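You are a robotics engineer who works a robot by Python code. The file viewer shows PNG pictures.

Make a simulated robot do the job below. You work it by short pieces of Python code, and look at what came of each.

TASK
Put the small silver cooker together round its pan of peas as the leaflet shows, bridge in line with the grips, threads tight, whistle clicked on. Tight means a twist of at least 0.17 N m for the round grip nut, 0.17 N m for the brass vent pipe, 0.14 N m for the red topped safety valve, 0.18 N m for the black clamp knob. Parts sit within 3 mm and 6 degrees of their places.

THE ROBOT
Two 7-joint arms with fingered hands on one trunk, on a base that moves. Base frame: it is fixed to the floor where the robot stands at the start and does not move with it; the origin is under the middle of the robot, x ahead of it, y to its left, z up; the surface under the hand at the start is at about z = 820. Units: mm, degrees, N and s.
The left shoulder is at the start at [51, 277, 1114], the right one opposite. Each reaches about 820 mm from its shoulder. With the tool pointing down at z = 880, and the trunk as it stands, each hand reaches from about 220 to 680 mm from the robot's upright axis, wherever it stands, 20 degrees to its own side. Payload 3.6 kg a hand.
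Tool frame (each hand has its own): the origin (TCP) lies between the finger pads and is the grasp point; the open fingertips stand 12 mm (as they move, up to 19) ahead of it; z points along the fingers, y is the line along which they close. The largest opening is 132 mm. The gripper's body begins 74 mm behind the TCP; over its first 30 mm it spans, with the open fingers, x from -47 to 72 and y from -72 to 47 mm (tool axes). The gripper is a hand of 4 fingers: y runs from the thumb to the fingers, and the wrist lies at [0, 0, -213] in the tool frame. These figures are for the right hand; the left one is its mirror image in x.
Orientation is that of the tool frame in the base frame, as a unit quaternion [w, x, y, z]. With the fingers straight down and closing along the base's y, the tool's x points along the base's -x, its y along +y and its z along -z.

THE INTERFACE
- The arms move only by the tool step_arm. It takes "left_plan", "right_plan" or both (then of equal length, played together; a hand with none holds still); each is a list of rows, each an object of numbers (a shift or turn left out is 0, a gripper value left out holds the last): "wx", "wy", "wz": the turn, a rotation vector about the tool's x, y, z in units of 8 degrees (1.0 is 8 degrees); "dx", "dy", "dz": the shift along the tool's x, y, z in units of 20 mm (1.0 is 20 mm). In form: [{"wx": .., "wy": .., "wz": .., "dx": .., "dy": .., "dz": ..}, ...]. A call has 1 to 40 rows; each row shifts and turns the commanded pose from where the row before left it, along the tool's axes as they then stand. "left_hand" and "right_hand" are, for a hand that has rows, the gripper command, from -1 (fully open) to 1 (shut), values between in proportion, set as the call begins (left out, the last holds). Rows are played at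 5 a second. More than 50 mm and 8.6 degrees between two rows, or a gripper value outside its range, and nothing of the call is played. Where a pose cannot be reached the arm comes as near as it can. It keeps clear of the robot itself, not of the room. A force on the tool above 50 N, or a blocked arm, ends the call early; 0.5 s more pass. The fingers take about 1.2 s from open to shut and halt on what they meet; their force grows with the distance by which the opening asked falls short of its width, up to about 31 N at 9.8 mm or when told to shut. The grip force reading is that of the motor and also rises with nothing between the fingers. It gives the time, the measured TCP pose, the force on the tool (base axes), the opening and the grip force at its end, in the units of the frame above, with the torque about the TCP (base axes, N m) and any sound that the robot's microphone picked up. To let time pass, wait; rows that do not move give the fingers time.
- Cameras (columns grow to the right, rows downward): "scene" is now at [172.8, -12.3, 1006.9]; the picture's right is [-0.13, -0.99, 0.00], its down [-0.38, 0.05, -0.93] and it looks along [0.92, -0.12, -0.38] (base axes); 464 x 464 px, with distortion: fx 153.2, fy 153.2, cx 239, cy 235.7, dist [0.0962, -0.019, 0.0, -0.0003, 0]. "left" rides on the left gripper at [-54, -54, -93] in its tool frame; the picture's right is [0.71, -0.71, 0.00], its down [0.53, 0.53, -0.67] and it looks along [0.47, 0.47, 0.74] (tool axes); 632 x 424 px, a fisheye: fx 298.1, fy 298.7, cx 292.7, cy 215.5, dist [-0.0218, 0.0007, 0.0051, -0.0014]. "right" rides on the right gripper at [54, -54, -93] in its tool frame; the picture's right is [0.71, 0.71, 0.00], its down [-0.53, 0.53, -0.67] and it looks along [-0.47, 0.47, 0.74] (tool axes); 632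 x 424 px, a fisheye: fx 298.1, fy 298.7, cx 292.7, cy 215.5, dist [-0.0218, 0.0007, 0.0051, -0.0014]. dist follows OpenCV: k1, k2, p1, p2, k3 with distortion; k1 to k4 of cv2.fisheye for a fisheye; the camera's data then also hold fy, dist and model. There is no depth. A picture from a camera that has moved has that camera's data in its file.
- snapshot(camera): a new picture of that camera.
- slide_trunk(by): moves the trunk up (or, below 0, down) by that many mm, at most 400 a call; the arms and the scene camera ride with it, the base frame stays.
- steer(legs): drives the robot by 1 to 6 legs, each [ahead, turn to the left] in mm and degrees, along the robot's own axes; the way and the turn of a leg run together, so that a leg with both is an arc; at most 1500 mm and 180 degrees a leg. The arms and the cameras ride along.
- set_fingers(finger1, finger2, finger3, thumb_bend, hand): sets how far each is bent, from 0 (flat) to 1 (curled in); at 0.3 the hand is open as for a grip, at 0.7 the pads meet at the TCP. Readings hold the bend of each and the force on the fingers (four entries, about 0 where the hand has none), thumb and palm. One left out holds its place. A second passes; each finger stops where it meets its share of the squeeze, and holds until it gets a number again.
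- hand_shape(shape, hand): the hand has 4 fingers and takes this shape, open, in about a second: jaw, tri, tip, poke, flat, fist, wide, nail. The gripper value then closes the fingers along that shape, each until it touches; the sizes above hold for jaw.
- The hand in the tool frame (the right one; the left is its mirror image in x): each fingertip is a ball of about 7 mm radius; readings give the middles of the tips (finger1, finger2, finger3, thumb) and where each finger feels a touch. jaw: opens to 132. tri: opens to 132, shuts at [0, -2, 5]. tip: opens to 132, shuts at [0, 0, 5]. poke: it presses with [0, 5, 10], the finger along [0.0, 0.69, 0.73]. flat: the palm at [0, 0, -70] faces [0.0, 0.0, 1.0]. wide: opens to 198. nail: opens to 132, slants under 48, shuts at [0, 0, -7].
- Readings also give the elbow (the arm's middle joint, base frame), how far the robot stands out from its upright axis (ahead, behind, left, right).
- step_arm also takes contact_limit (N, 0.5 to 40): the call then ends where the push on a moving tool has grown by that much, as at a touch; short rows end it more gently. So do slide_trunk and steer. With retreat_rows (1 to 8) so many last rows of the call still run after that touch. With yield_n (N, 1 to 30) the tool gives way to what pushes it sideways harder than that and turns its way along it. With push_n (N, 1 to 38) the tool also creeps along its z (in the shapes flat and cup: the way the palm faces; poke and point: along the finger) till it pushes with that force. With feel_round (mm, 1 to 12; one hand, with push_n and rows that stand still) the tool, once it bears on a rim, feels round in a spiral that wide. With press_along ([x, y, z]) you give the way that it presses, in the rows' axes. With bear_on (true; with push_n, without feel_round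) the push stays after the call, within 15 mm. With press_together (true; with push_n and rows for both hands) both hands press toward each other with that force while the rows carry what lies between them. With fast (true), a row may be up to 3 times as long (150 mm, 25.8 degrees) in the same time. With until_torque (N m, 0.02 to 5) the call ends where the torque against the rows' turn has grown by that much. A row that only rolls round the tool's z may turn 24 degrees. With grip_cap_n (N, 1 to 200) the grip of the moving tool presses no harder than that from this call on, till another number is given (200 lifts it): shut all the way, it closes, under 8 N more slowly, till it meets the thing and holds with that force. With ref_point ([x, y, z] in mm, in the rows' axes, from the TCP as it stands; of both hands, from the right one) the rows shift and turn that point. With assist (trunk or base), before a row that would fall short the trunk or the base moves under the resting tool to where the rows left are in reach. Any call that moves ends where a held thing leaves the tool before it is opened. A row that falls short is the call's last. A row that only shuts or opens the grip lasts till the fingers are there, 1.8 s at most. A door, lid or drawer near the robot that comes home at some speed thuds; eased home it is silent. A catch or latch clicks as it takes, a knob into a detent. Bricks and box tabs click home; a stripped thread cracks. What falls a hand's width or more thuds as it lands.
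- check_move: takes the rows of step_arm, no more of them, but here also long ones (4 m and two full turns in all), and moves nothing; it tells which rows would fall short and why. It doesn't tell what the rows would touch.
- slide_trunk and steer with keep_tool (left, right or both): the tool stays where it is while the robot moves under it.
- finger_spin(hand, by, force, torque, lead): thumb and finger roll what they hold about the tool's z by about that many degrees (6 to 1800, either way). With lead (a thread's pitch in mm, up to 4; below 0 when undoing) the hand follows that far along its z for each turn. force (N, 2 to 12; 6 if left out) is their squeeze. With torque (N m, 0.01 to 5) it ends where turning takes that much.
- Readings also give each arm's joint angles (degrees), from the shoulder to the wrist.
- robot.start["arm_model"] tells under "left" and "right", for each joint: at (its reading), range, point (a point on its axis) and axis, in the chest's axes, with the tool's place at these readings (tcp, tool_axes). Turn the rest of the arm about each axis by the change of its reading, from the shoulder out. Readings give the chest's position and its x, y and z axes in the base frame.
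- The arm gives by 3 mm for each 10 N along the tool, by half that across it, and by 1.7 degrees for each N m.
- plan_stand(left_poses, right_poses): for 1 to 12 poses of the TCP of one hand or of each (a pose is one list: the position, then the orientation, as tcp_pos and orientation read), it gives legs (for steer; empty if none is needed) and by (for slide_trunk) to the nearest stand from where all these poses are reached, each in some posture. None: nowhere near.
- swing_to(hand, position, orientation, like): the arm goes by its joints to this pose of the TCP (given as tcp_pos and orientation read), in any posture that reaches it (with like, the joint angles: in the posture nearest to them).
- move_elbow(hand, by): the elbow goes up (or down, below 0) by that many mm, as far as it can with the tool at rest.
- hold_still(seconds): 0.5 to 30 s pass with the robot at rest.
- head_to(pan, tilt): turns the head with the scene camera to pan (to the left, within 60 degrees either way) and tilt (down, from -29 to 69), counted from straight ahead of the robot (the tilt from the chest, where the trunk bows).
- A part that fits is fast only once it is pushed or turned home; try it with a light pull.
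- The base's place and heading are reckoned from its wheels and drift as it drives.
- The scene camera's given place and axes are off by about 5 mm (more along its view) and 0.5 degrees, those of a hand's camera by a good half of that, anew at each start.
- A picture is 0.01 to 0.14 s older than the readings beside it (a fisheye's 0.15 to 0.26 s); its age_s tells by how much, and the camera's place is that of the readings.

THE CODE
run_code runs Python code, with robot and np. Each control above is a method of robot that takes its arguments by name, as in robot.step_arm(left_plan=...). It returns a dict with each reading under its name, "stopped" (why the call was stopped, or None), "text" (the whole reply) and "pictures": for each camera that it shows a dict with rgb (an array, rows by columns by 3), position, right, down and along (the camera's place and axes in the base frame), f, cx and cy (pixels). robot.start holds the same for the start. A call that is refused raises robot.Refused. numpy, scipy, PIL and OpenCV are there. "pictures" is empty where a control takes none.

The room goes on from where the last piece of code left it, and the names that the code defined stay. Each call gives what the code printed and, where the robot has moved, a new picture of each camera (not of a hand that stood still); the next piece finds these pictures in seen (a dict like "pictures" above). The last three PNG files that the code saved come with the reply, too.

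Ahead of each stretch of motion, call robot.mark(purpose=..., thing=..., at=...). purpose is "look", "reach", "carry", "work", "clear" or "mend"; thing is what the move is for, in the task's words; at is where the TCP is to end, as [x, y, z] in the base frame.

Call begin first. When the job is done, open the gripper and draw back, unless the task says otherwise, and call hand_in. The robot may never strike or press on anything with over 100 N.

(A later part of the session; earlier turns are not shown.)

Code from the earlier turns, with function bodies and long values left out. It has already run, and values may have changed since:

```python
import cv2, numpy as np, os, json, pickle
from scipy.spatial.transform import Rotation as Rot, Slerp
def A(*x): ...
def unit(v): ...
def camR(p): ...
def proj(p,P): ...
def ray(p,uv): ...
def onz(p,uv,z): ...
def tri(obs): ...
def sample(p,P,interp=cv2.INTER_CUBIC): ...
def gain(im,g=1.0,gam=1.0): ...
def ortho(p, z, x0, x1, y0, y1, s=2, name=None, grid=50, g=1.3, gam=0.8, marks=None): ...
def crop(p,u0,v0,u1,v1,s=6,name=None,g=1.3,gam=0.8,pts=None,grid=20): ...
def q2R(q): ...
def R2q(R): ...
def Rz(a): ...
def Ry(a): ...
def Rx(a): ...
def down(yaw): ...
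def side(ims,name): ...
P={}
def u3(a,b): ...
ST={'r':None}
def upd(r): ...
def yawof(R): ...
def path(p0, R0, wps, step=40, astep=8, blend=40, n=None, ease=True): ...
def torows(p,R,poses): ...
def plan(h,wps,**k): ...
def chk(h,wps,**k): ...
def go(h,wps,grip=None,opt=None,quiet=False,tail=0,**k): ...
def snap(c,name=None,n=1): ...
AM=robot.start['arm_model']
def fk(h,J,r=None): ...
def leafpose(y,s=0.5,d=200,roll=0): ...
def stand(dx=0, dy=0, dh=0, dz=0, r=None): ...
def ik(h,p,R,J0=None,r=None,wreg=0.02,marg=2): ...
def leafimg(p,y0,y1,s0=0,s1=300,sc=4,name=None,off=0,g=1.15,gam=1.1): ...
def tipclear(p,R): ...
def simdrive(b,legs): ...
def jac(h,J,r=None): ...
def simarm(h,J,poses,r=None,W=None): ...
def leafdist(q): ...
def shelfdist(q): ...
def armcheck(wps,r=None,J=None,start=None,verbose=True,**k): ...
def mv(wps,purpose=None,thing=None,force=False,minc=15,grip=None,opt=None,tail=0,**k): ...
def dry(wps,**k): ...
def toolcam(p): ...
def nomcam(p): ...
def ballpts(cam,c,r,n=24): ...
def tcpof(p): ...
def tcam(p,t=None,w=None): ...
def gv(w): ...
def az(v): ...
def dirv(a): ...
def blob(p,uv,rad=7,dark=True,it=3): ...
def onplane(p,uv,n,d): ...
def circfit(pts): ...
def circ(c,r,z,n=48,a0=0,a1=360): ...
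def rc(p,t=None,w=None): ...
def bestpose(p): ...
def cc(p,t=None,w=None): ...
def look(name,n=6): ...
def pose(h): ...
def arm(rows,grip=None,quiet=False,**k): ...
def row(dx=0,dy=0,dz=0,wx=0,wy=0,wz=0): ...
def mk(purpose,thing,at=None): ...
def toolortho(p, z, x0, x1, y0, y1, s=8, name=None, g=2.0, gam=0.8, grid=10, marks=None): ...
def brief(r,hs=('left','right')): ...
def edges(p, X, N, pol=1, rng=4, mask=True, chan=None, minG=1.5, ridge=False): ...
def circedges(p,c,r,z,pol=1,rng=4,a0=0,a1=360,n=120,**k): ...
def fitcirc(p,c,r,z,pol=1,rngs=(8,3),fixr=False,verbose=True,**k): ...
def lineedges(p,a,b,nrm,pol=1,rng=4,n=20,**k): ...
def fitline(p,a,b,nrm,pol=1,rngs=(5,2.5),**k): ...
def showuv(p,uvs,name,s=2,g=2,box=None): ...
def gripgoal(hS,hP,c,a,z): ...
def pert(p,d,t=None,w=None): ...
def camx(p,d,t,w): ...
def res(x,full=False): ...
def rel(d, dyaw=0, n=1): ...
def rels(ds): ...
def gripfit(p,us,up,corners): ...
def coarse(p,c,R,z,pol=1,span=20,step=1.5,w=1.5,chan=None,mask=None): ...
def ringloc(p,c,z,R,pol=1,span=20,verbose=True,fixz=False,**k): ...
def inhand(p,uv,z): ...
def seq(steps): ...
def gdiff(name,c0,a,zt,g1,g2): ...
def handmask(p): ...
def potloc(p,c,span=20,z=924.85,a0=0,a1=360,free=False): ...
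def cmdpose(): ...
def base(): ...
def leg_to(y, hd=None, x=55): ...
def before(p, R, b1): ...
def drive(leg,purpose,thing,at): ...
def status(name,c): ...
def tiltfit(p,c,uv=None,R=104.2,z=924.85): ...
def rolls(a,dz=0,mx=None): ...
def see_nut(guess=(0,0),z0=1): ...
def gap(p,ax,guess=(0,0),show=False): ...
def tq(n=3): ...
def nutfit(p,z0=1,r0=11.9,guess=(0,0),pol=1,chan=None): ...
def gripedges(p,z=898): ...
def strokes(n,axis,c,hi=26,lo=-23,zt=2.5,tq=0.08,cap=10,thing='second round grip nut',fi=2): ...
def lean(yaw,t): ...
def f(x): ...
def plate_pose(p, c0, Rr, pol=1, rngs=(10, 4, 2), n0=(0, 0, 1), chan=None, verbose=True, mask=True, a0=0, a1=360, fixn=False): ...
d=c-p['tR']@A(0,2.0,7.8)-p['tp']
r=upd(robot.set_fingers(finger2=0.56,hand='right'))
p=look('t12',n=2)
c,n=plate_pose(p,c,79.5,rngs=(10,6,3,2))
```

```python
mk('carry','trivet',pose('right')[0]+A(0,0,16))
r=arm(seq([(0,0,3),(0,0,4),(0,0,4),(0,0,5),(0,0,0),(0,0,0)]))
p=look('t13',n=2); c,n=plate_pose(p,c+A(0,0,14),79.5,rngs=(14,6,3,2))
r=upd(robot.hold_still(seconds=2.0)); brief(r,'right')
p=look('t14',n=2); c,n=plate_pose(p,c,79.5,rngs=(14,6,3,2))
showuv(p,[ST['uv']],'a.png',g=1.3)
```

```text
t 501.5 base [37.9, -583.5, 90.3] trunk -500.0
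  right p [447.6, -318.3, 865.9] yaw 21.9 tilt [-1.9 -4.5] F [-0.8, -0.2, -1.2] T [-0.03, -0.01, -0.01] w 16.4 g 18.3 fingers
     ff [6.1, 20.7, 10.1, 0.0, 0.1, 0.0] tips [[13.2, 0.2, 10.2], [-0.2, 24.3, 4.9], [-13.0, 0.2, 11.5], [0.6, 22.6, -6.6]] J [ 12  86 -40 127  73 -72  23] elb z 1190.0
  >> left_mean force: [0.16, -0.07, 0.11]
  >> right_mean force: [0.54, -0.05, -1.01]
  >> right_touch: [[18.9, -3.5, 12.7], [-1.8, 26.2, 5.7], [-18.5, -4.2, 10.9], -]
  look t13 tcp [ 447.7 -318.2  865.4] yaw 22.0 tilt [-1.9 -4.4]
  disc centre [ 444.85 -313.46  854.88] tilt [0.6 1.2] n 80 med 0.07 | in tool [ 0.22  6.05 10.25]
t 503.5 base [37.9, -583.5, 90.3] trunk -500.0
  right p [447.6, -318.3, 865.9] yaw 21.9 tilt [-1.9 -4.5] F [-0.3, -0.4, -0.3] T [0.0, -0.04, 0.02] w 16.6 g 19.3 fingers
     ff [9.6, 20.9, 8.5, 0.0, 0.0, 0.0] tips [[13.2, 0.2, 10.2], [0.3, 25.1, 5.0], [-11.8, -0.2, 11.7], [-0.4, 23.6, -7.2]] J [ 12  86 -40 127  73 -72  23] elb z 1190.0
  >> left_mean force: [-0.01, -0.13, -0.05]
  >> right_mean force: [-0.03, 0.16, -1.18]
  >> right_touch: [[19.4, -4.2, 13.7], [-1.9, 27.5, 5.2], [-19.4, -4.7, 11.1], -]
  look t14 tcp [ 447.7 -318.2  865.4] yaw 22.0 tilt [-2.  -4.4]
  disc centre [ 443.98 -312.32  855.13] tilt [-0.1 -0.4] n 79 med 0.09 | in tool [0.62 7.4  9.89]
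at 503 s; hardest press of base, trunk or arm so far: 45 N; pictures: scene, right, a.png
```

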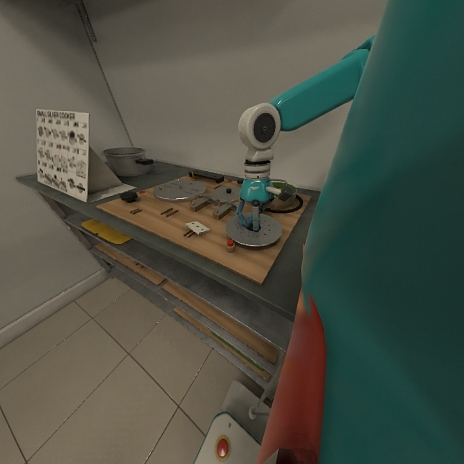

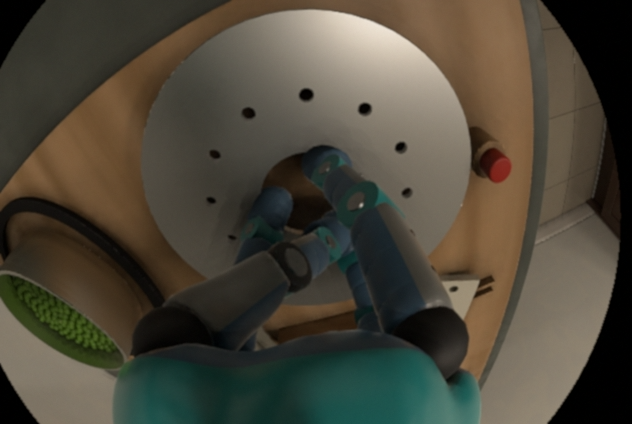

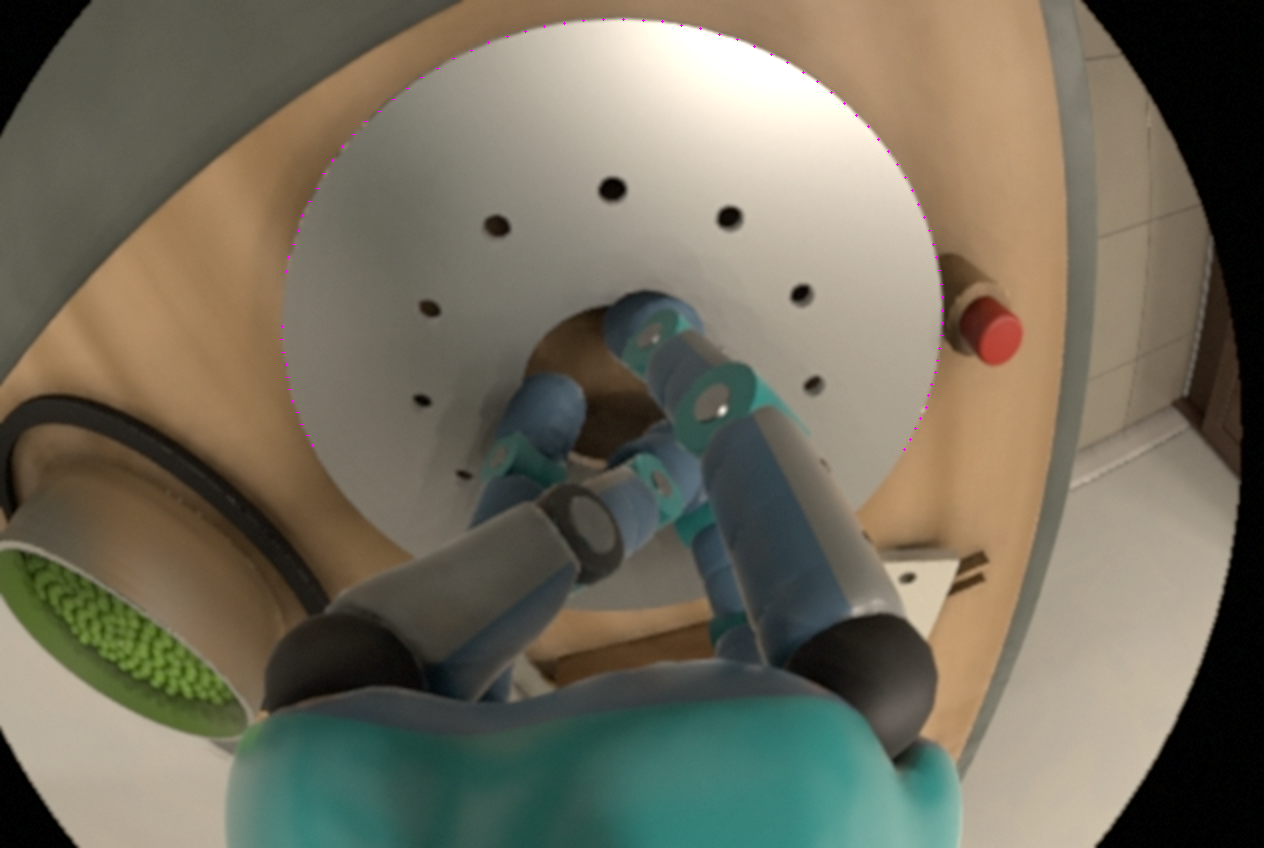

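```python
for i in range(2):
    r=upd(robot.hold_still(seconds=2.5)); brief(r,'right')
    p=look('t15',n=2); c,n=plate_pose(p,c,79.5,rngs=(14,6,3,2)); print(blob(p,(306,94),9))
crop(p,130,60,470,360,3,'a.png',g=1.4,grid=0)
```

```text
t 506.0 base [37.9, -583.5, 90.3] trunk -500.0
  right p [447.6, -318.3, 865.9] yaw 21.9 tilt [-1.9 -4.5] F [0.4, -0.6, -1.5] T [0.03, 0.01, -0.05] w 16.6 g 19.6 fingers
     ff [9.6, 20.8, 8.7, 0.0, 0.1, 0.0] tips [[13.2, 0.2, 10.2], [0.3, 25.1, 5.0], [-11.8, -0.2, 11.7], [-0.4, 23.6, -7.2]] J [ 12  86 -40 127  73 -72  23] elb z 1190.0
  >> left_mean force: [0.05, 0.08, 0.03]
  >> right_mean force: [0.06, 0.17, -1.04]
  >> right_touch: [[18.9, -3.6, 12.8], [-1.7, 28.1, 6.4], [-18.8, -4.0, 10.8], -]
  look t15 tcp [ 447.7 -318.2  865.4] yaw 22.0 tilt [-2.  -4.4]
  disc centre [ 443.96 -312.33  855.12] tilt [-0.1 -0.4] n 79 med 0.08 | in tool [0.64 7.41 9.9 ]
[305.76  94.48]
t 508.5 base [37.9, -583.5, 90.3] trunk -500.0
  right p [447.6, -318.3, 865.8] yaw 21.9 tilt [-1.9 -4.5] F [-0.2, 0.2, -0.9] T [-0.02, 0.02, -0.01] w 16.6 g 19.6 fingers
     ff [9.6, 20.8, 8.5, 0.1, 0.0, 0.0] tips [[13.2, 0.2, 10.2], [0.3, 25.1, 5.0], [-11.8, -0.2, 11.7], [-0.4, 23.6, -7.2]] J [ 12  86 -40 127  73 -72  23] elb z 1190.0
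  >> left_mean force: [-0.01, -0.26, -0.07]
  >> right_mean force: [0.08, 0.05, -1.15]
  >> right_touch: [[18.7, -3.5, 12.8], [-2.1, 27.9, 5.5], [-19.3, -4.0, 11.2], -]
  look t15 tcp [ 447.7 -318.2  865.3] yaw 22.0 tilt [-2.  -4.4]
  disc centre [ 443.96 -312.35  855.07] tilt [-0.1 -0.4] n 79 med 0.09 | in tool [0.64 7.41 9.92]
[305.77  94.49]
at 508 s; hardest press of base, trunk or arm so far: 45 N; pictures: scene, a.png
```

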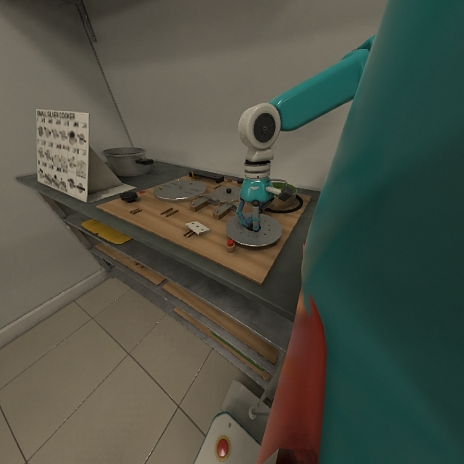

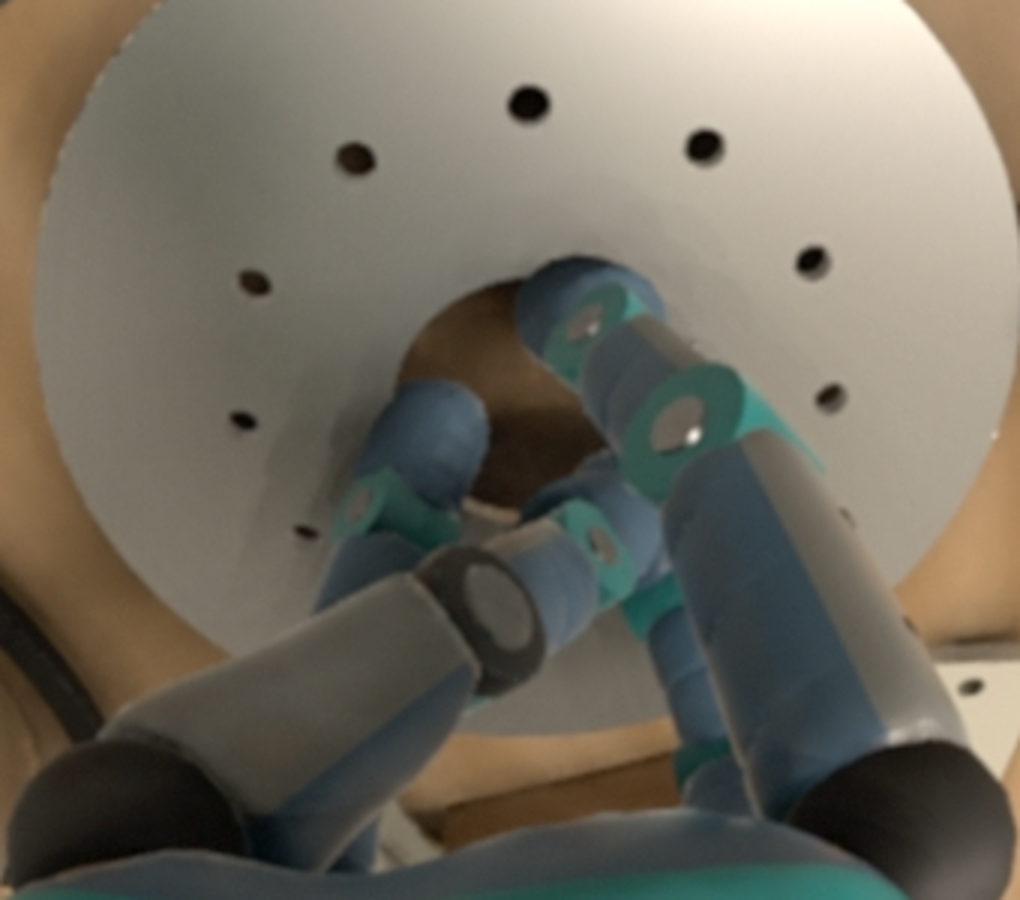

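```python
p0,R0=pose('right')
leg,b1=leg_to(205,x=40); print(leg,b1)
pb,Rb=before(A(640,545,995),R0,b1); print(pb,yawof(Rb))
r=mv([(p0+A(5,0,75),None),(pb,Rb)],'carry','trivet',step=30,blend=50)
if r and not r['stopped'] and r['right_finger forces'][0]>3:
    r=drive(leg,'carry','trivet',[640,545,995])
    p=look('t16',n=4); c,n=plate_pose(p,p['tp']+p['tR']@A(.6,7.4,9.9),79.5,rngs=(8,3,2))
    crop(p,0,0,632,424,2,'a.png',g=1.6,grid=0)
```

```text
[788.5, -0.9051892263690036] [ 40.   205.    89.39]
[ 632.45 -234.06  995.  ] 22.903464559857056
clear: shelf 148 leaflet arm 468 hand 464 | elbow z 1197..1279 end [ 628. -503. 1256.] J [ 22.  96. -31.  90.  99. -84. -20.] err 0.0
t 511.3 base [37.9, -583.5, 90.3] trunk -500.0
  right p [630.4, -234.7, 994.9] yaw 23.1 tilt [-1.9 -4.5] F [-0.5, -0.4, -0.7] T [-0.02, -0.03, 0.02] w 16.7 g 18.5 fingers
     ff [10.6, 18.5, 7.6, 0.1, 0.0, 0.0] tips [[13.2, 0.2, 10.2], [0.3, 25.1, 5.0], [-11.8, -0.2, 11.7], [-0.4, 23.6, -7.2]] J [ 21  97 -30  91  99 -84 -20] elb z 1258.4
  >> right_touch: [[19.5, -3.9, 13.3], [-3.4, 28.3, 5.9], [-18.7, -4.5, 10.8], -]
t 515.7 base [38.3, 171.3, 90.1] trunk -500.0
  right p [636.0, 515.8, 995.6] yaw 22.7 tilt [-1.9 -4.4] F [0.8, 0.2, -1.3] T [-0.06, 0.0, -0.02] w 16.7 g 18.5 fingers
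     ff [10.7, 18.3, 7.6, 0.1, 0.1, 0.0] tips [[13.2, 0.2, 10.2], [0.3, 25.1, 5.0], [-11.8, -0.2, 11.7], [-0.4, 23.6, -7.2]] J [ 21  97 -30  91  99 -84 -20] elb z 1258.1
  >> right_touch: [[18.9, -3.8, 12.9], [-3.1, 28.1, 6.2], [-18.8, -4.1, 11.3], -]
  look t16 tcp [635.9 516.3 995.6] yaw 22.7 tilt [-1.9 -4.4]
  disc centre [632.16 521.75 985.32] tilt [-0.5 -1.1] n 92 med 0.05 | in tool [0.8  7.04 9.98]
at 516 s; hardest press of base, trunk or arm so far: 45 N; pictures: scene, right, left, a.png
```

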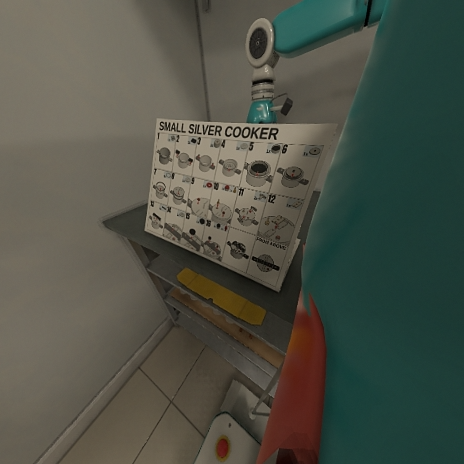

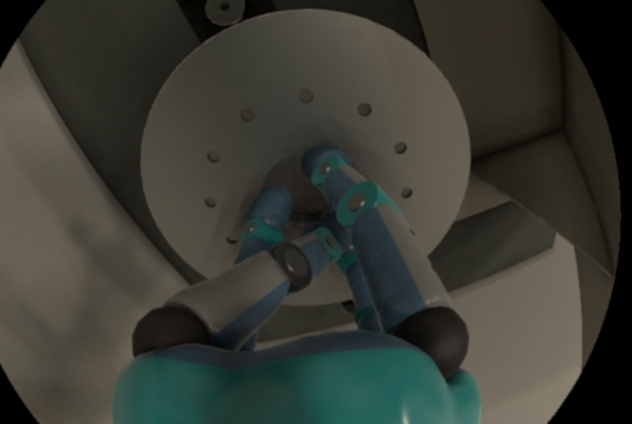

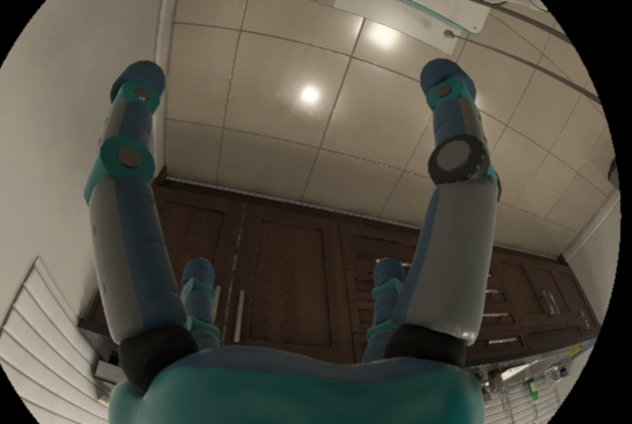

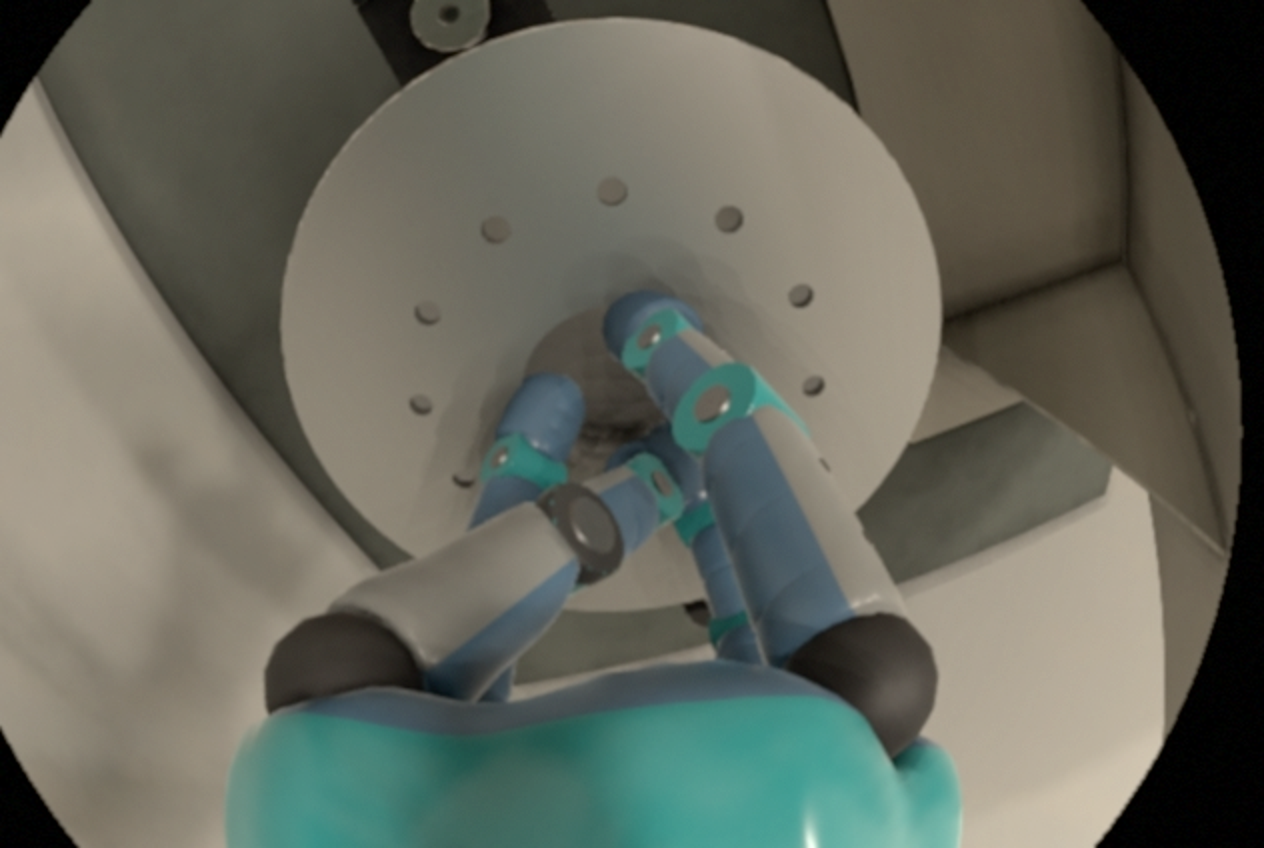

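```python
p6=cc(P['pot6']); p=cc(P['t16'])
n6=onz(p6,A(258.2,58.8),911); n16=onz(p,A(224.7,6.8),911); print(n6,n16)
PC=A(638.4,572.2)+(n16-n6)[:2]; print(PC)
def level(R,n):
    a=np.cross(n,[0,0,1.]); return Rot.from_rotvec(a).as_matrix()@R
p0,R0=pose('right')
R1=level(R0,unit(n-A(0.002,0.008,0)))   # 0.4 deg is the bias seen on the flat board
off=A(.8,7.1,10.0)
tgt=A(PC[0],PC[1],951)-R1@off; print(tgt)
r=mv([(tgt+A(0,-8,14),R1),(tgt,R1)],'carry','trivet',step=20,blend=15,opt=dict(contact_limit=4))
p=look('t17',n=6); c,n=plate_pose(p,p['tp']+p['tR']@off,79.5,rngs=(8,3,2))
crop(p,0,0,632,424,2,'a.png',g=1.8,grid=0,pts=circ(PC,104.2,924.85,72))
```

```text
[640.79 432.82 911.  ] [642.58 423.7  911.  ]
[640.19 563.07]
[644.1  557.89 961.43]
clear: shelf 181 leaflet arm 65 hand 77 | elbow z 1204..1246 end [ 623.  294. 1204.] J [ 31.  83. -34.  78.  90. -90. -23.] err 0.0
t 518.3 base [38.3, 170.8, 90.1] trunk -500.0
  right p [644.3, 556.4, 960.3] yaw 22.7 tilt [-2.3 -5.9] F [0.3, 0.2, -1.4] T [0.01, -0.03, 0.01] w 16.7 g 18.3 fingers
     ff [10.6, 18.0, 7.3, 0.0, 0.0, 0.0] tips [[13.2, 0.2, 10.2], [0.3, 25.1, 5.0], [-11.8, -0.2, 11.7], [-0.4, 23.6, -7.2]] J [ 31  84 -34  78  90 -90 -23] elb z 1202.5
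  >> right_touch: [[18.5, -4.0, 13.5], [-2.8, 28.4, 5.3], [-18.6, -3.6, 10.7], -]
  look t17 tcp [643.6 556.3 960.4] yaw 22.8 tilt [-2.4 -6. ]
  disc centre [639.95 561.48 949.68] tilt [0.1 0.3] n 89 med 0.06 | in tool [ 0.61  7.   10.22]
at 518 s; hardest press of base, trunk or arm so far: 45 N; pictures: scene, right, a.png
```

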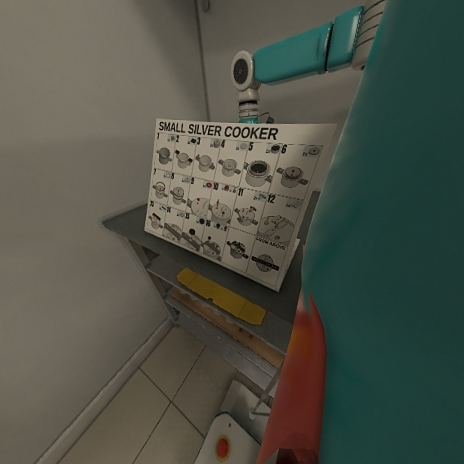

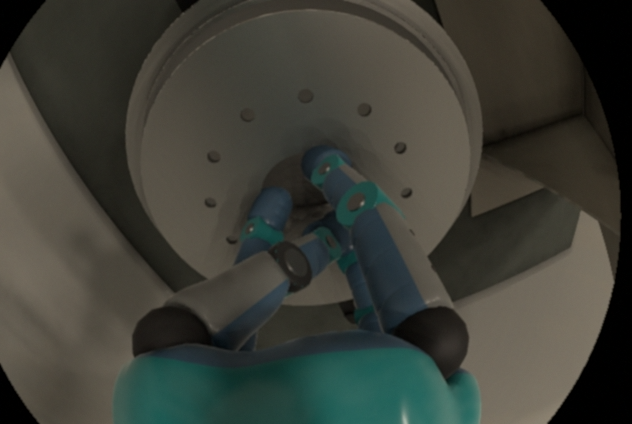

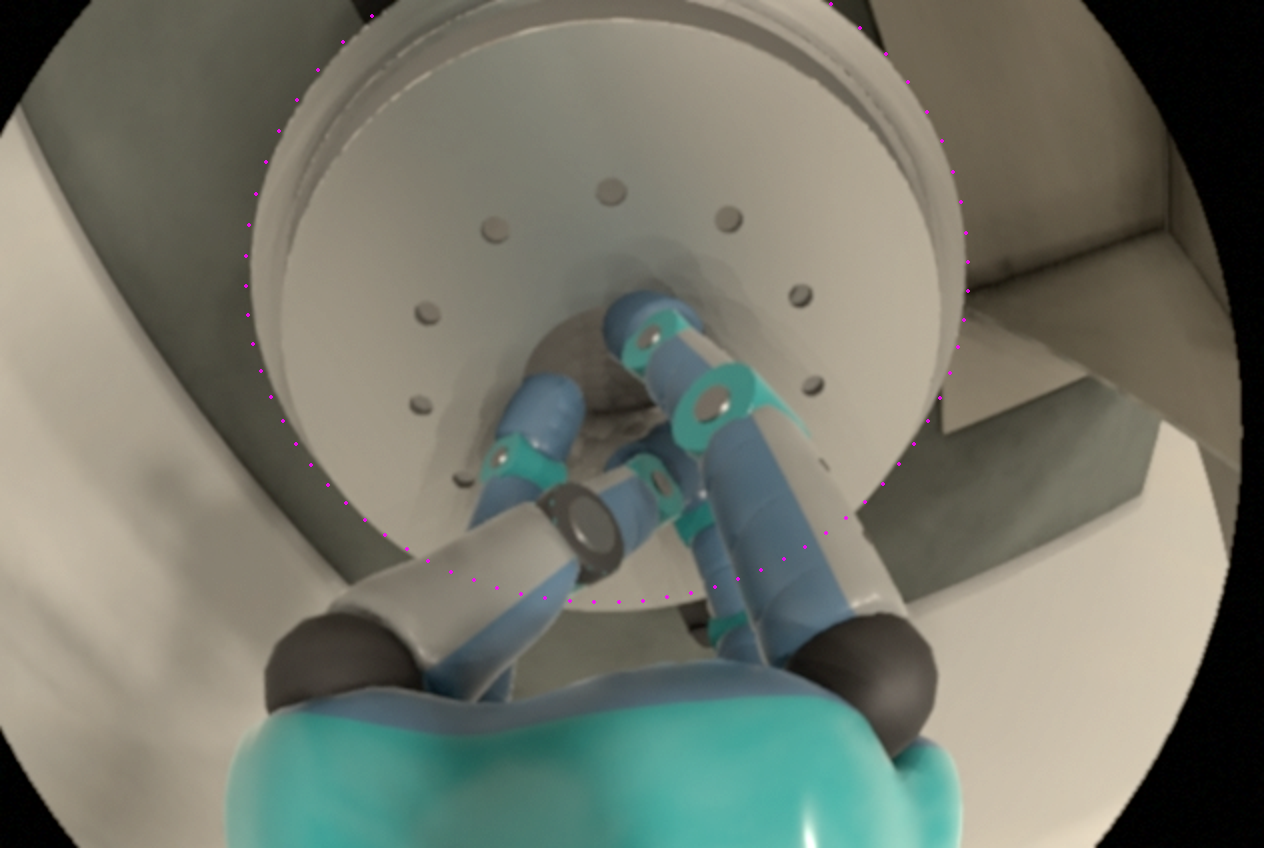

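```python
p=cc(P['t17'])
pc=potloc(p,PC,span=0,a0=150,a1=345); uv=ST['uv']
print('trivet-pot',c-pc)
print(AM['right']['range'])
p0,R0=pose('right')
dry([(p0+A(0,0,-112),None)],step=15)
showuv(p,[uv],'a.png',g=1.8)
```

```text
pot centre [640.35 564.6 ] free fit [639.35 562.1  102.43] n 55 rms 0.10
trivet-pot [-0.4  -3.12 24.83]
[[-66.0, 170.0], [-23.0, 147.0], [-147.0, 147.0], [2.0, 144.0], [-164.0, 164.0], [-115.0, 115.0], [-172.0, 172.0]]
clear: shelf 214 leaflet arm 20 hand 86 | elbow z 1145..1200 end [ 606.  306. 1146.] J [ 28.  73. -39.  68.  83. -80. -27.] err 0.0
every row is in reach
at 518 s; hardest press of base, trunk or arm so far: 45 N; pictures: scene, a.png
```

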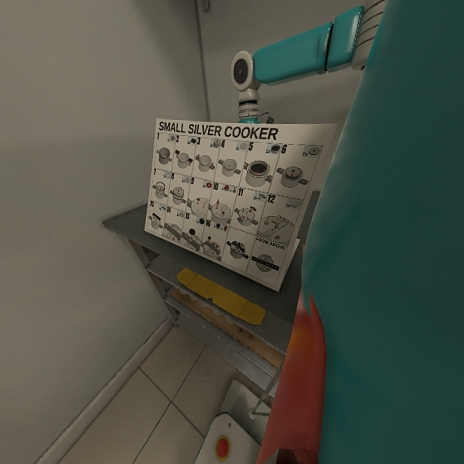

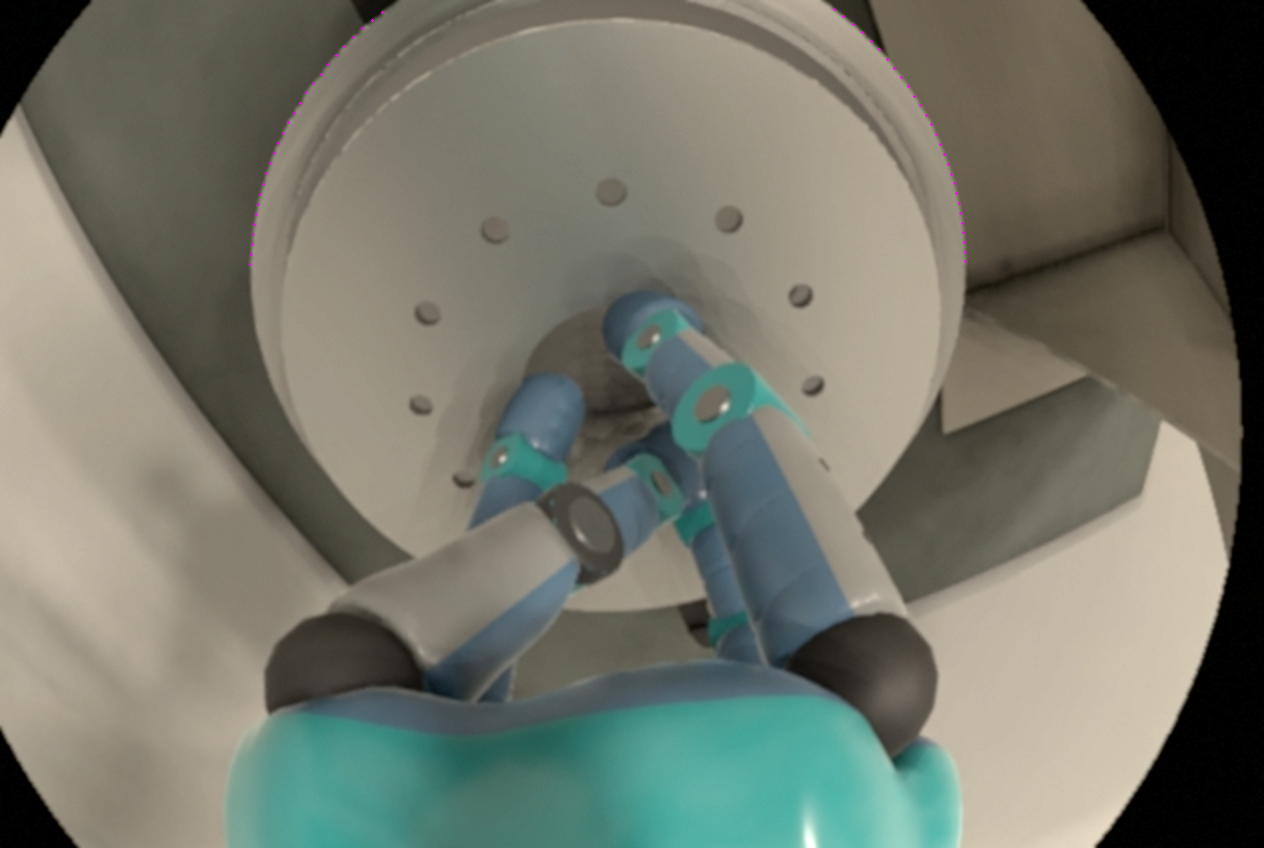

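```python
p0,R0=pose('right')
tgt=p0+A(-0.2,1.6,0); tgt[2]=861
r=mv([(A(tgt[0],tgt[1],945),None),(tgt,None)],'carry','trivet',step=15,blend=5,opt=dict(contact_limit=3))
p=look('t18',n=6); c,n=plate_pose(p,p['tp']+p['tR']@off,79.5,rngs=(8,3,2))
PC=A(639.8,563.3)
crop(p,0,0,632,424,2,'a.png',g=2.0,grid=0,pts=np.r_[circ(PC,89.2,929,72),circ(PC,88,826,72)])
```

```text
clear: shelf 214 leaflet arm 25 hand 86 | elbow z 1151..1199 end [ 608.  305. 1152.] J [ 28.  74. -39.  69.  84. -81. -26.] err 0.0
t 523.4 base [38.3, 170.8, 90.1] trunk -500.0
  right p [644.2, 558.4, 861.9] yaw 22.8 tilt [-2.4 -6.1] F [0.4, -0.6, -1.1] T [0.0, -0.01, 0.0] w 16.7 g 18.3 fingers
     ff [10.7, 17.8, 7.3, 0.0, 0.0, 0.1] tips [[13.2, 0.2, 10.2], [0.3, 25.1, 5.0], [-11.8, -0.2, 11.7], [-0.4, 23.6, -7.2]] J [ 28  74 -38  70  84 -82 -26] elb z 1155.3
  >> right_touch: [[19.1, -3.9, 13.1], [-3.4, 28.2, 6.1], [-19.0, -3.2, 11.1], -]
  look t18 tcp [643.3 558.  862.8] yaw 22.8 tilt [-2.4 -6. ]
  disc centre [639.64 563.36 851.89] tilt [0.2 0.9] n 83 med 0.10 | in tool [ 0.5   7.24 10.39]
at 523 s; hardest press of base, trunk or arm so far: 45 N; pictures: scene, right, a.png
```

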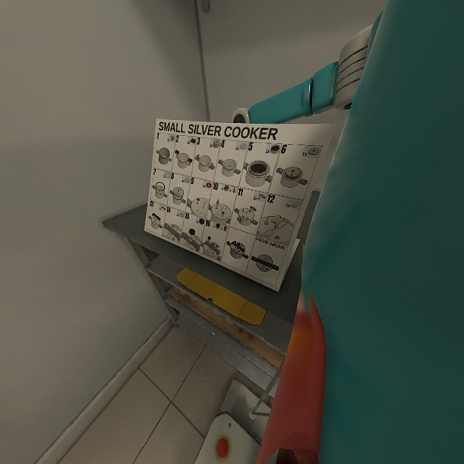

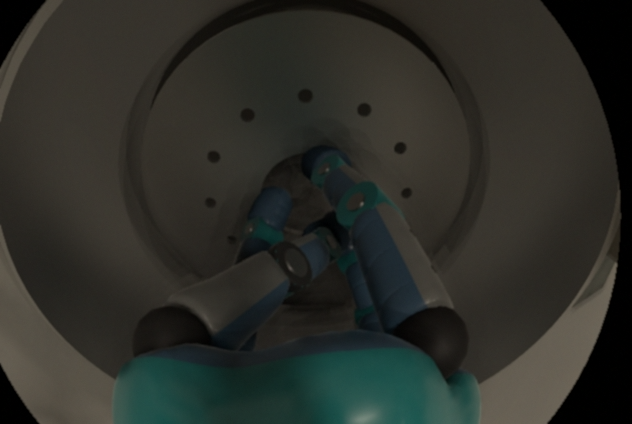

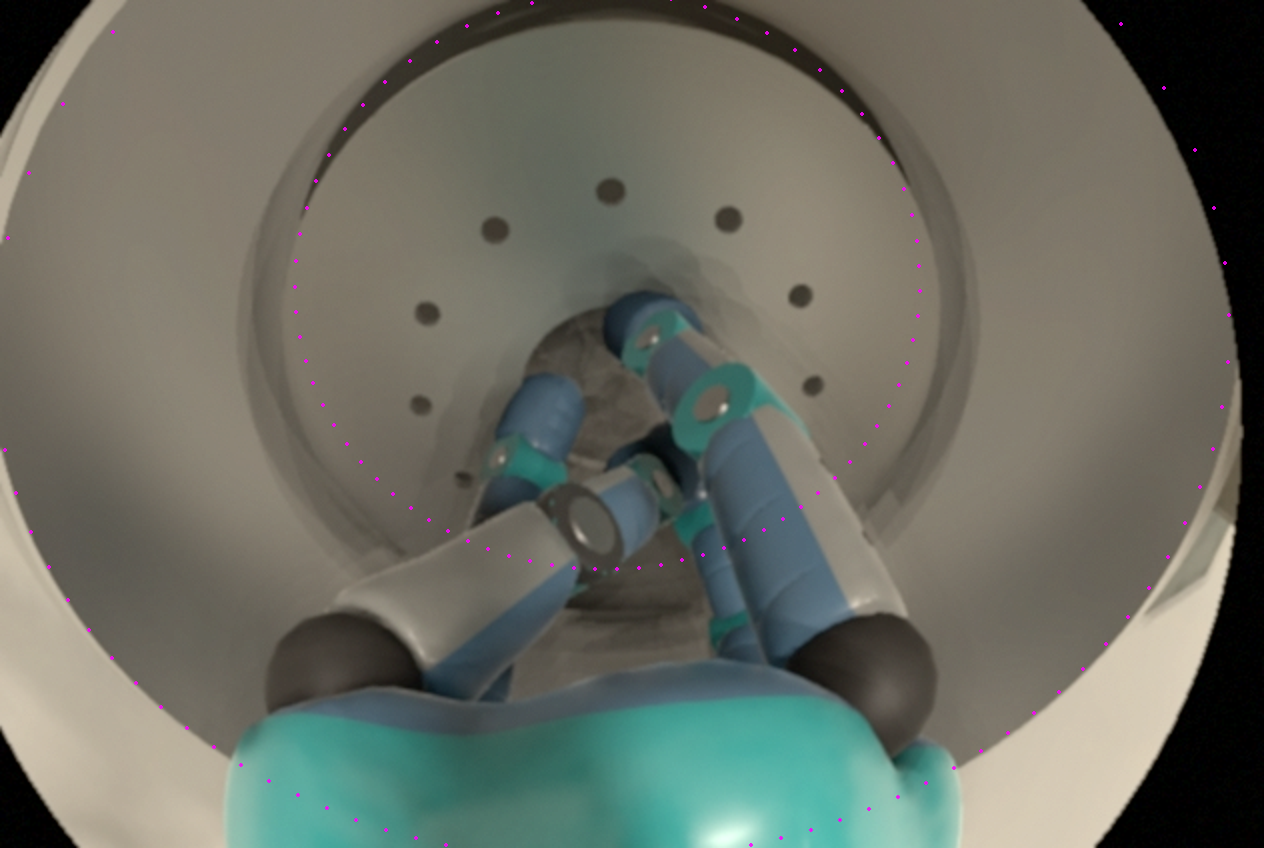

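```python
p0,R0=pose('right')
mk('carry','trivet',p0+A(0,0,-13))
r=arm(seq([(0,0,-5),(0,0,-3)]+[(0,0,-1.2)]*9),contact_limit=1.8)
p=look('t19',n=6); c,n=plate_pose(p,p['tp']+p['tR']@off,79.5,rngs=(8,3,2))
r=upd(robot.hold_still(seconds=0.5)); print(r['right_mean force'] if 'right_mean force' in r else r['right_force'])
crop(p,0,0,632,424,2,'a.png',g=2.2,grid=0,pts=np.r_[circ(PC,89.2,929,72),circ(PC,88,826,72)])
```

```text
t 525.8 base [38.3, 170.8, 90.1] trunk -500.0
  right p [643.3, 559.5, 849.0] yaw 22.7 tilt [-2.4 -5.7] F [-0.3, 1.5, 0.1] T [0.07, 0.03, -0.01] w 16.5 g 17.6 fingers
     ff [10.9, 17.6, 7.3, 0.1, 0.1, 0.0] tips [[13.2, 0.2, 10.2], [0.3, 25.1, 5.0], [-11.8, -0.2, 11.7], [-0.4, 23.6, -7.2]] J [ 28  72 -38  68  83 -80 -27] elb z 1145.7
  >> right_touch: [[18.8, -3.9, 13.7], [-2.0, 28.1, 5.9], [-20.0, -3.5, 10.6], -]
  >> stopped in row 9 (right hand): the force on the tool changed by as much as was asked; the commanded pose now lies on the row's line, as far along as the tool got
  look t19 tcp [642.5 559.4 848.5] yaw 22.7 tilt [-2.4 -5.8]
  disc centre [638.81 564.84 837.87] tilt [0.3 0.6] n 83 med 0.04 | in tool [ 0.48  7.27 10.15]
[0.12, -0.19, -0.06]
at 526 s; hardest press of base, trunk or arm so far: 45 N; pictures: scene, right, a.png
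```

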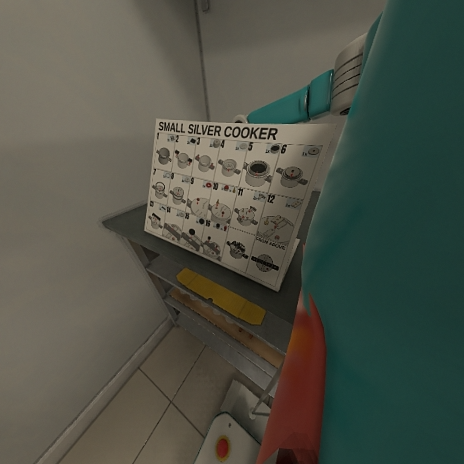

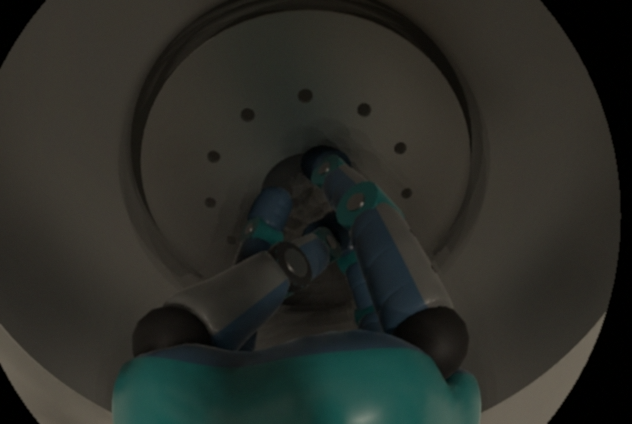

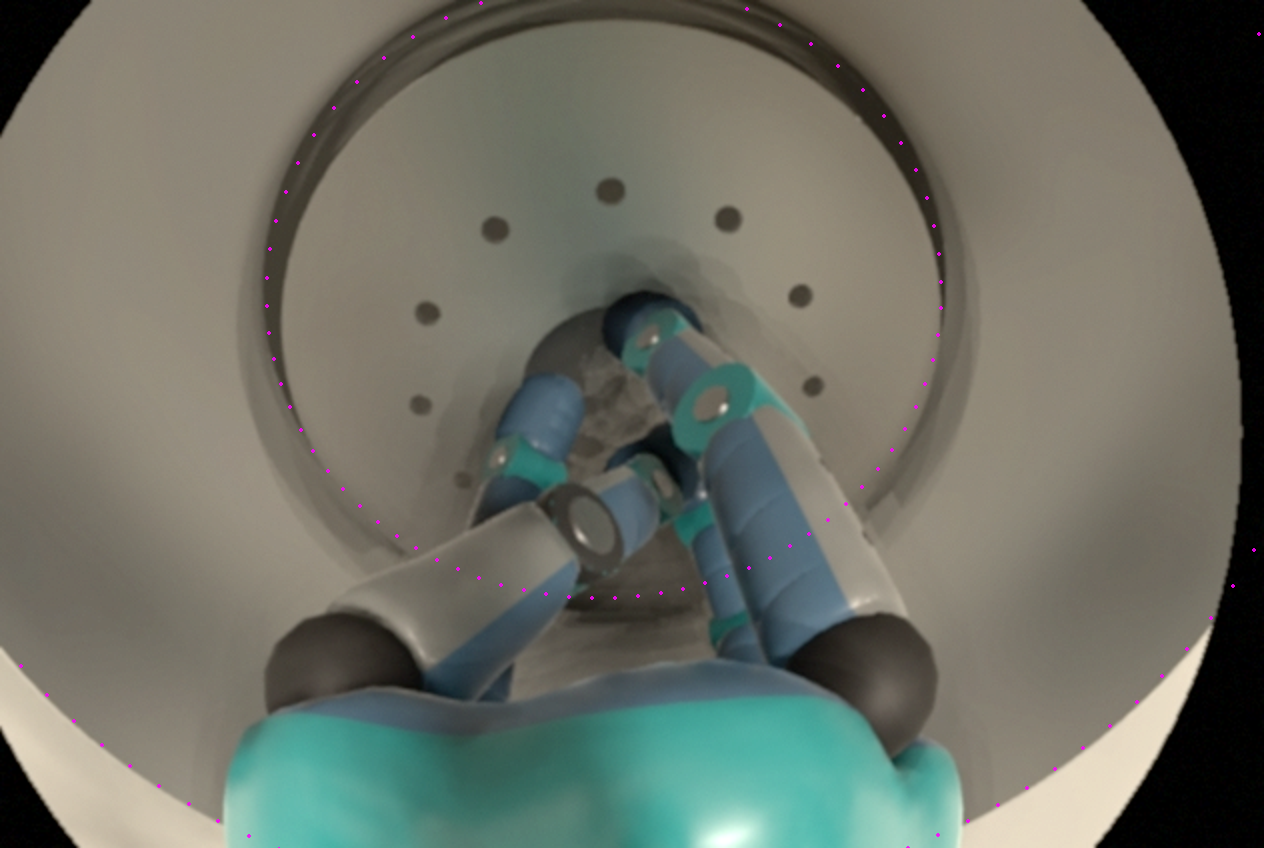

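```python
p=cc(P['t19'])
cb,rb,uvb=fitcirc(p,PC,89,825,-1,rngs=(4,2),a0=160,a1=345,minG=0.8)
cr,rr,uvr=fitcirc(p,PC,89.2,929,-1,rngs=(8,3),mask=False,a0=0,a1=150,fixr=False)
print('trivet',c, 'vs bottom',c[:2]-cb)
showuv(p,[uvb,uvr,ST['uv']],'a.png',g=2.2)
```

```text
circle [638.9  561.72] r 89.39 z 825 n 87 inl 87 med 0.05
  circle [639.36 564.19] r 91.58 z 929 n 28 inl 28 med 0.07
trivet [638.81 564.84 837.87] vs bottom [-0.09  3.13]
at 526 s; hardest press of base, trunk or arm so far: 45 N; pictures: a.png
```

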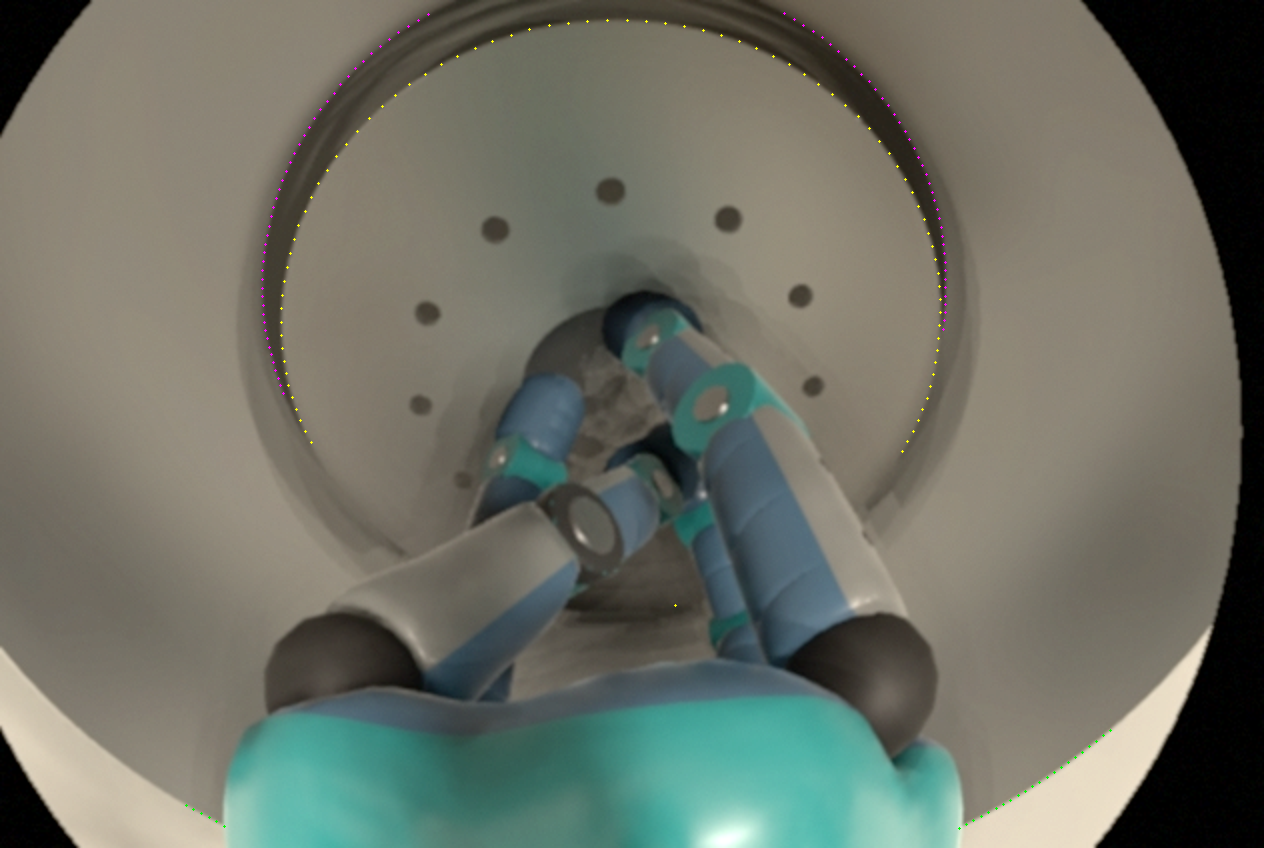

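```python
p=cc(P['t19']); c,n=plate_pose(p,p['tp']+p['tR']@off,79.5,rngs=(8,3,2)); uvt=ST['uv']
def inplane(p,uv,c,n,dz):
    u=unit(np.cross([0,1,0],n)); v=np.cross(n,u); o=c+n*dz; X=onplane(p,uv,n,o@n)-o
    f,e=circfit(np.c_[X@u,X@v]); return f.round(2),round(e,2)
for nn in (n,A(0,0,1)):
    print('n',nn,'trivet',inplane(p,uvt,c,nn,0))
    for dz in (-12,-13,-14): print('   bottom',dz,inplane(p,uvb,c,nn,dz))
    print('   rim',inplane(p,uvr,c,nn,91))
```

```text
disc centre [638.81 564.84 837.87] tilt [0.3 0.6] n 83 med 0.04 | in tool [ 0.48  7.27 10.15]
n [0.   0.01 1.  ] trivet (array([ 0.03,  0.07, 79.55]), np.float64(0.12))
   bottom -12 (array([ 0.12, -3.26, 88.7 ]), np.float64(0.12))
   bottom -13 (array([ 0.29, -2.73, 89.41]), np.float64(0.12))
   bottom -14 (array([ 0.46, -2.2 , 90.12]), np.float64(0.12))
   rim (array([ 2.99,  5.22, 91.8 ]), np.float64(0.17))
n [0. 0. 1.] trivet (array([-0.09, -0.13, 79.51]), np.float64(0.12))
   bottom -12 (array([-0.05, -3.52, 88.81]), np.float64(0.11))
   bottom -13 (array([ 0.11, -3.01, 89.52]), np.float64(0.11))
   bottom -14 (array([ 0.27, -2.5 , 90.22]), np.float64(0.11))
   rim (array([ 0.72, -0.2 , 92.09]), np.float64(0.15))
at 526 s; hardest press of base, trunk or arm so far: 45 N; pictures: none, as the robot has not moved
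```

```python
def triv_off(p,off=off):
    c,n=plate_pose(p,p['tp']+p['tR']@off,79.5,rngs=(8,3,2),verbose=False)
    cb,rb,uvb=fitcirc(p,c[:2],89.4,c[2]-13,-1,rngs=(7,4,2),a0=160,a1=345,minG=0.8,verbose=False)
    f,e=inplane(p,uvb,c,n,-13); print('  trivet',c.round(1),'tilt',(n[:2]*57.3).round(1),'offset from bottom centre',-f[:2],'r',f[2],'rms',e); return -f[:2]
mk('carry','trivet',pose('right')[0]+A(.4,-2,0))
r=arm(seq([(0.4,-2.0,0)]))
p=look('t20',n=6); triv_off(p)
```

```text
t 527.3 base [38.3, 170.8, 90.1] trunk -500.0
  right p [642.5, 556.2, 848.0] yaw 22.7 tilt [-2.5 -5.7] F [0.1, -0.3, -0.8] T [0.04, 0.01, -0.02] w 16.5 g 18.0 fingers
     ff [11.0, 17.4, 7.2, 0.1, 0.0, 0.1] tips [[13.2, 0.2, 10.2], [0.3, 25.1, 5.0], [-11.8, -0.2, 11.7], [-0.4, 23.6, -7.2]] J [ 27  73 -38  69  83 -80 -26] elb z 1142.5
  >> right_touch: [[19.1, -3.5, 13.5], [-2.6, 27.8, 5.4], [-18.9, -4.5, 11.2], -]
  look t20 tcp [642.5 556.2 848.1] yaw 22.7 tilt [-2.4 -5.9]
  trivet [638.8 561.7 837.4] tilt [0.2 0.5] offset from bottom centre [-0.89  1.3 ] r 89.32 rms 0.11
at 527 s; hardest press of base, trunk or arm so far: 45 N; pictures: scene, right
```

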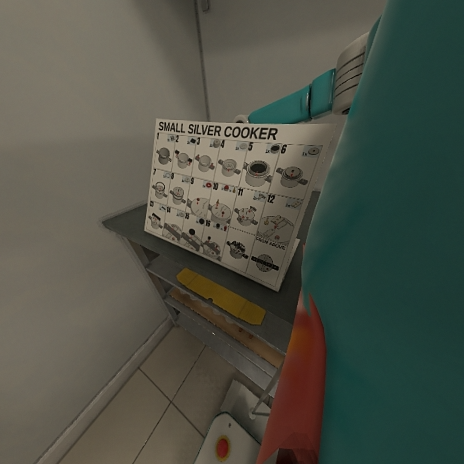

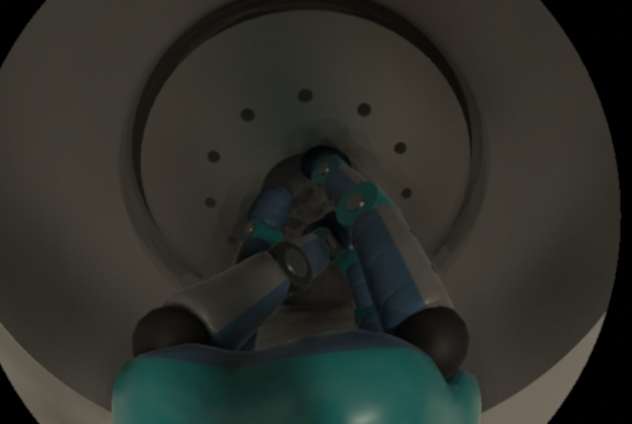

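```python
mk('clear','trivet')
r=upd(robot.hand_shape(shape='fist',hand='right')); brief(r,'right')
p=look('t21',n=6); triv_off(p)
crop(p,0,0,632,424,2,'a.png',g=2.2,grid=0)
```

```text
t 528.2 base [38.3, 170.8, 90.1] trunk -500.0
  right p [642.6, 556.1, 848.2] yaw 22.7 tilt [-2.3 -5.8] F [-0.3, 0.4, -0.2] T [0.02, 0.03, -0.01] w 0.0 g 0.0 fist
     ff [0.1, 0.0, 0.1, 0.0, 0.0, 0.0] tips [[1.6, -0.3, 1.1], [0.2, 8.2, -10.8], [-3.8, 0.0, -2.0], [0.4, 1.6, -12.3]] J [ 27  73 -38  69  83 -80 -26] elb z 1142.5
  look t21 tcp [642.5 556.3 848.4] yaw 22.7 tilt [-2.3 -5.9]
  trivet [639.1 562.  837.2] tilt [0.4 0.6] offset from bottom centre [-0.64 -0.29] r 89.55 rms 0.13
at 528 s; hardest press of base, trunk or arm so far: 45 N; pictures: scene, right, a.png
```

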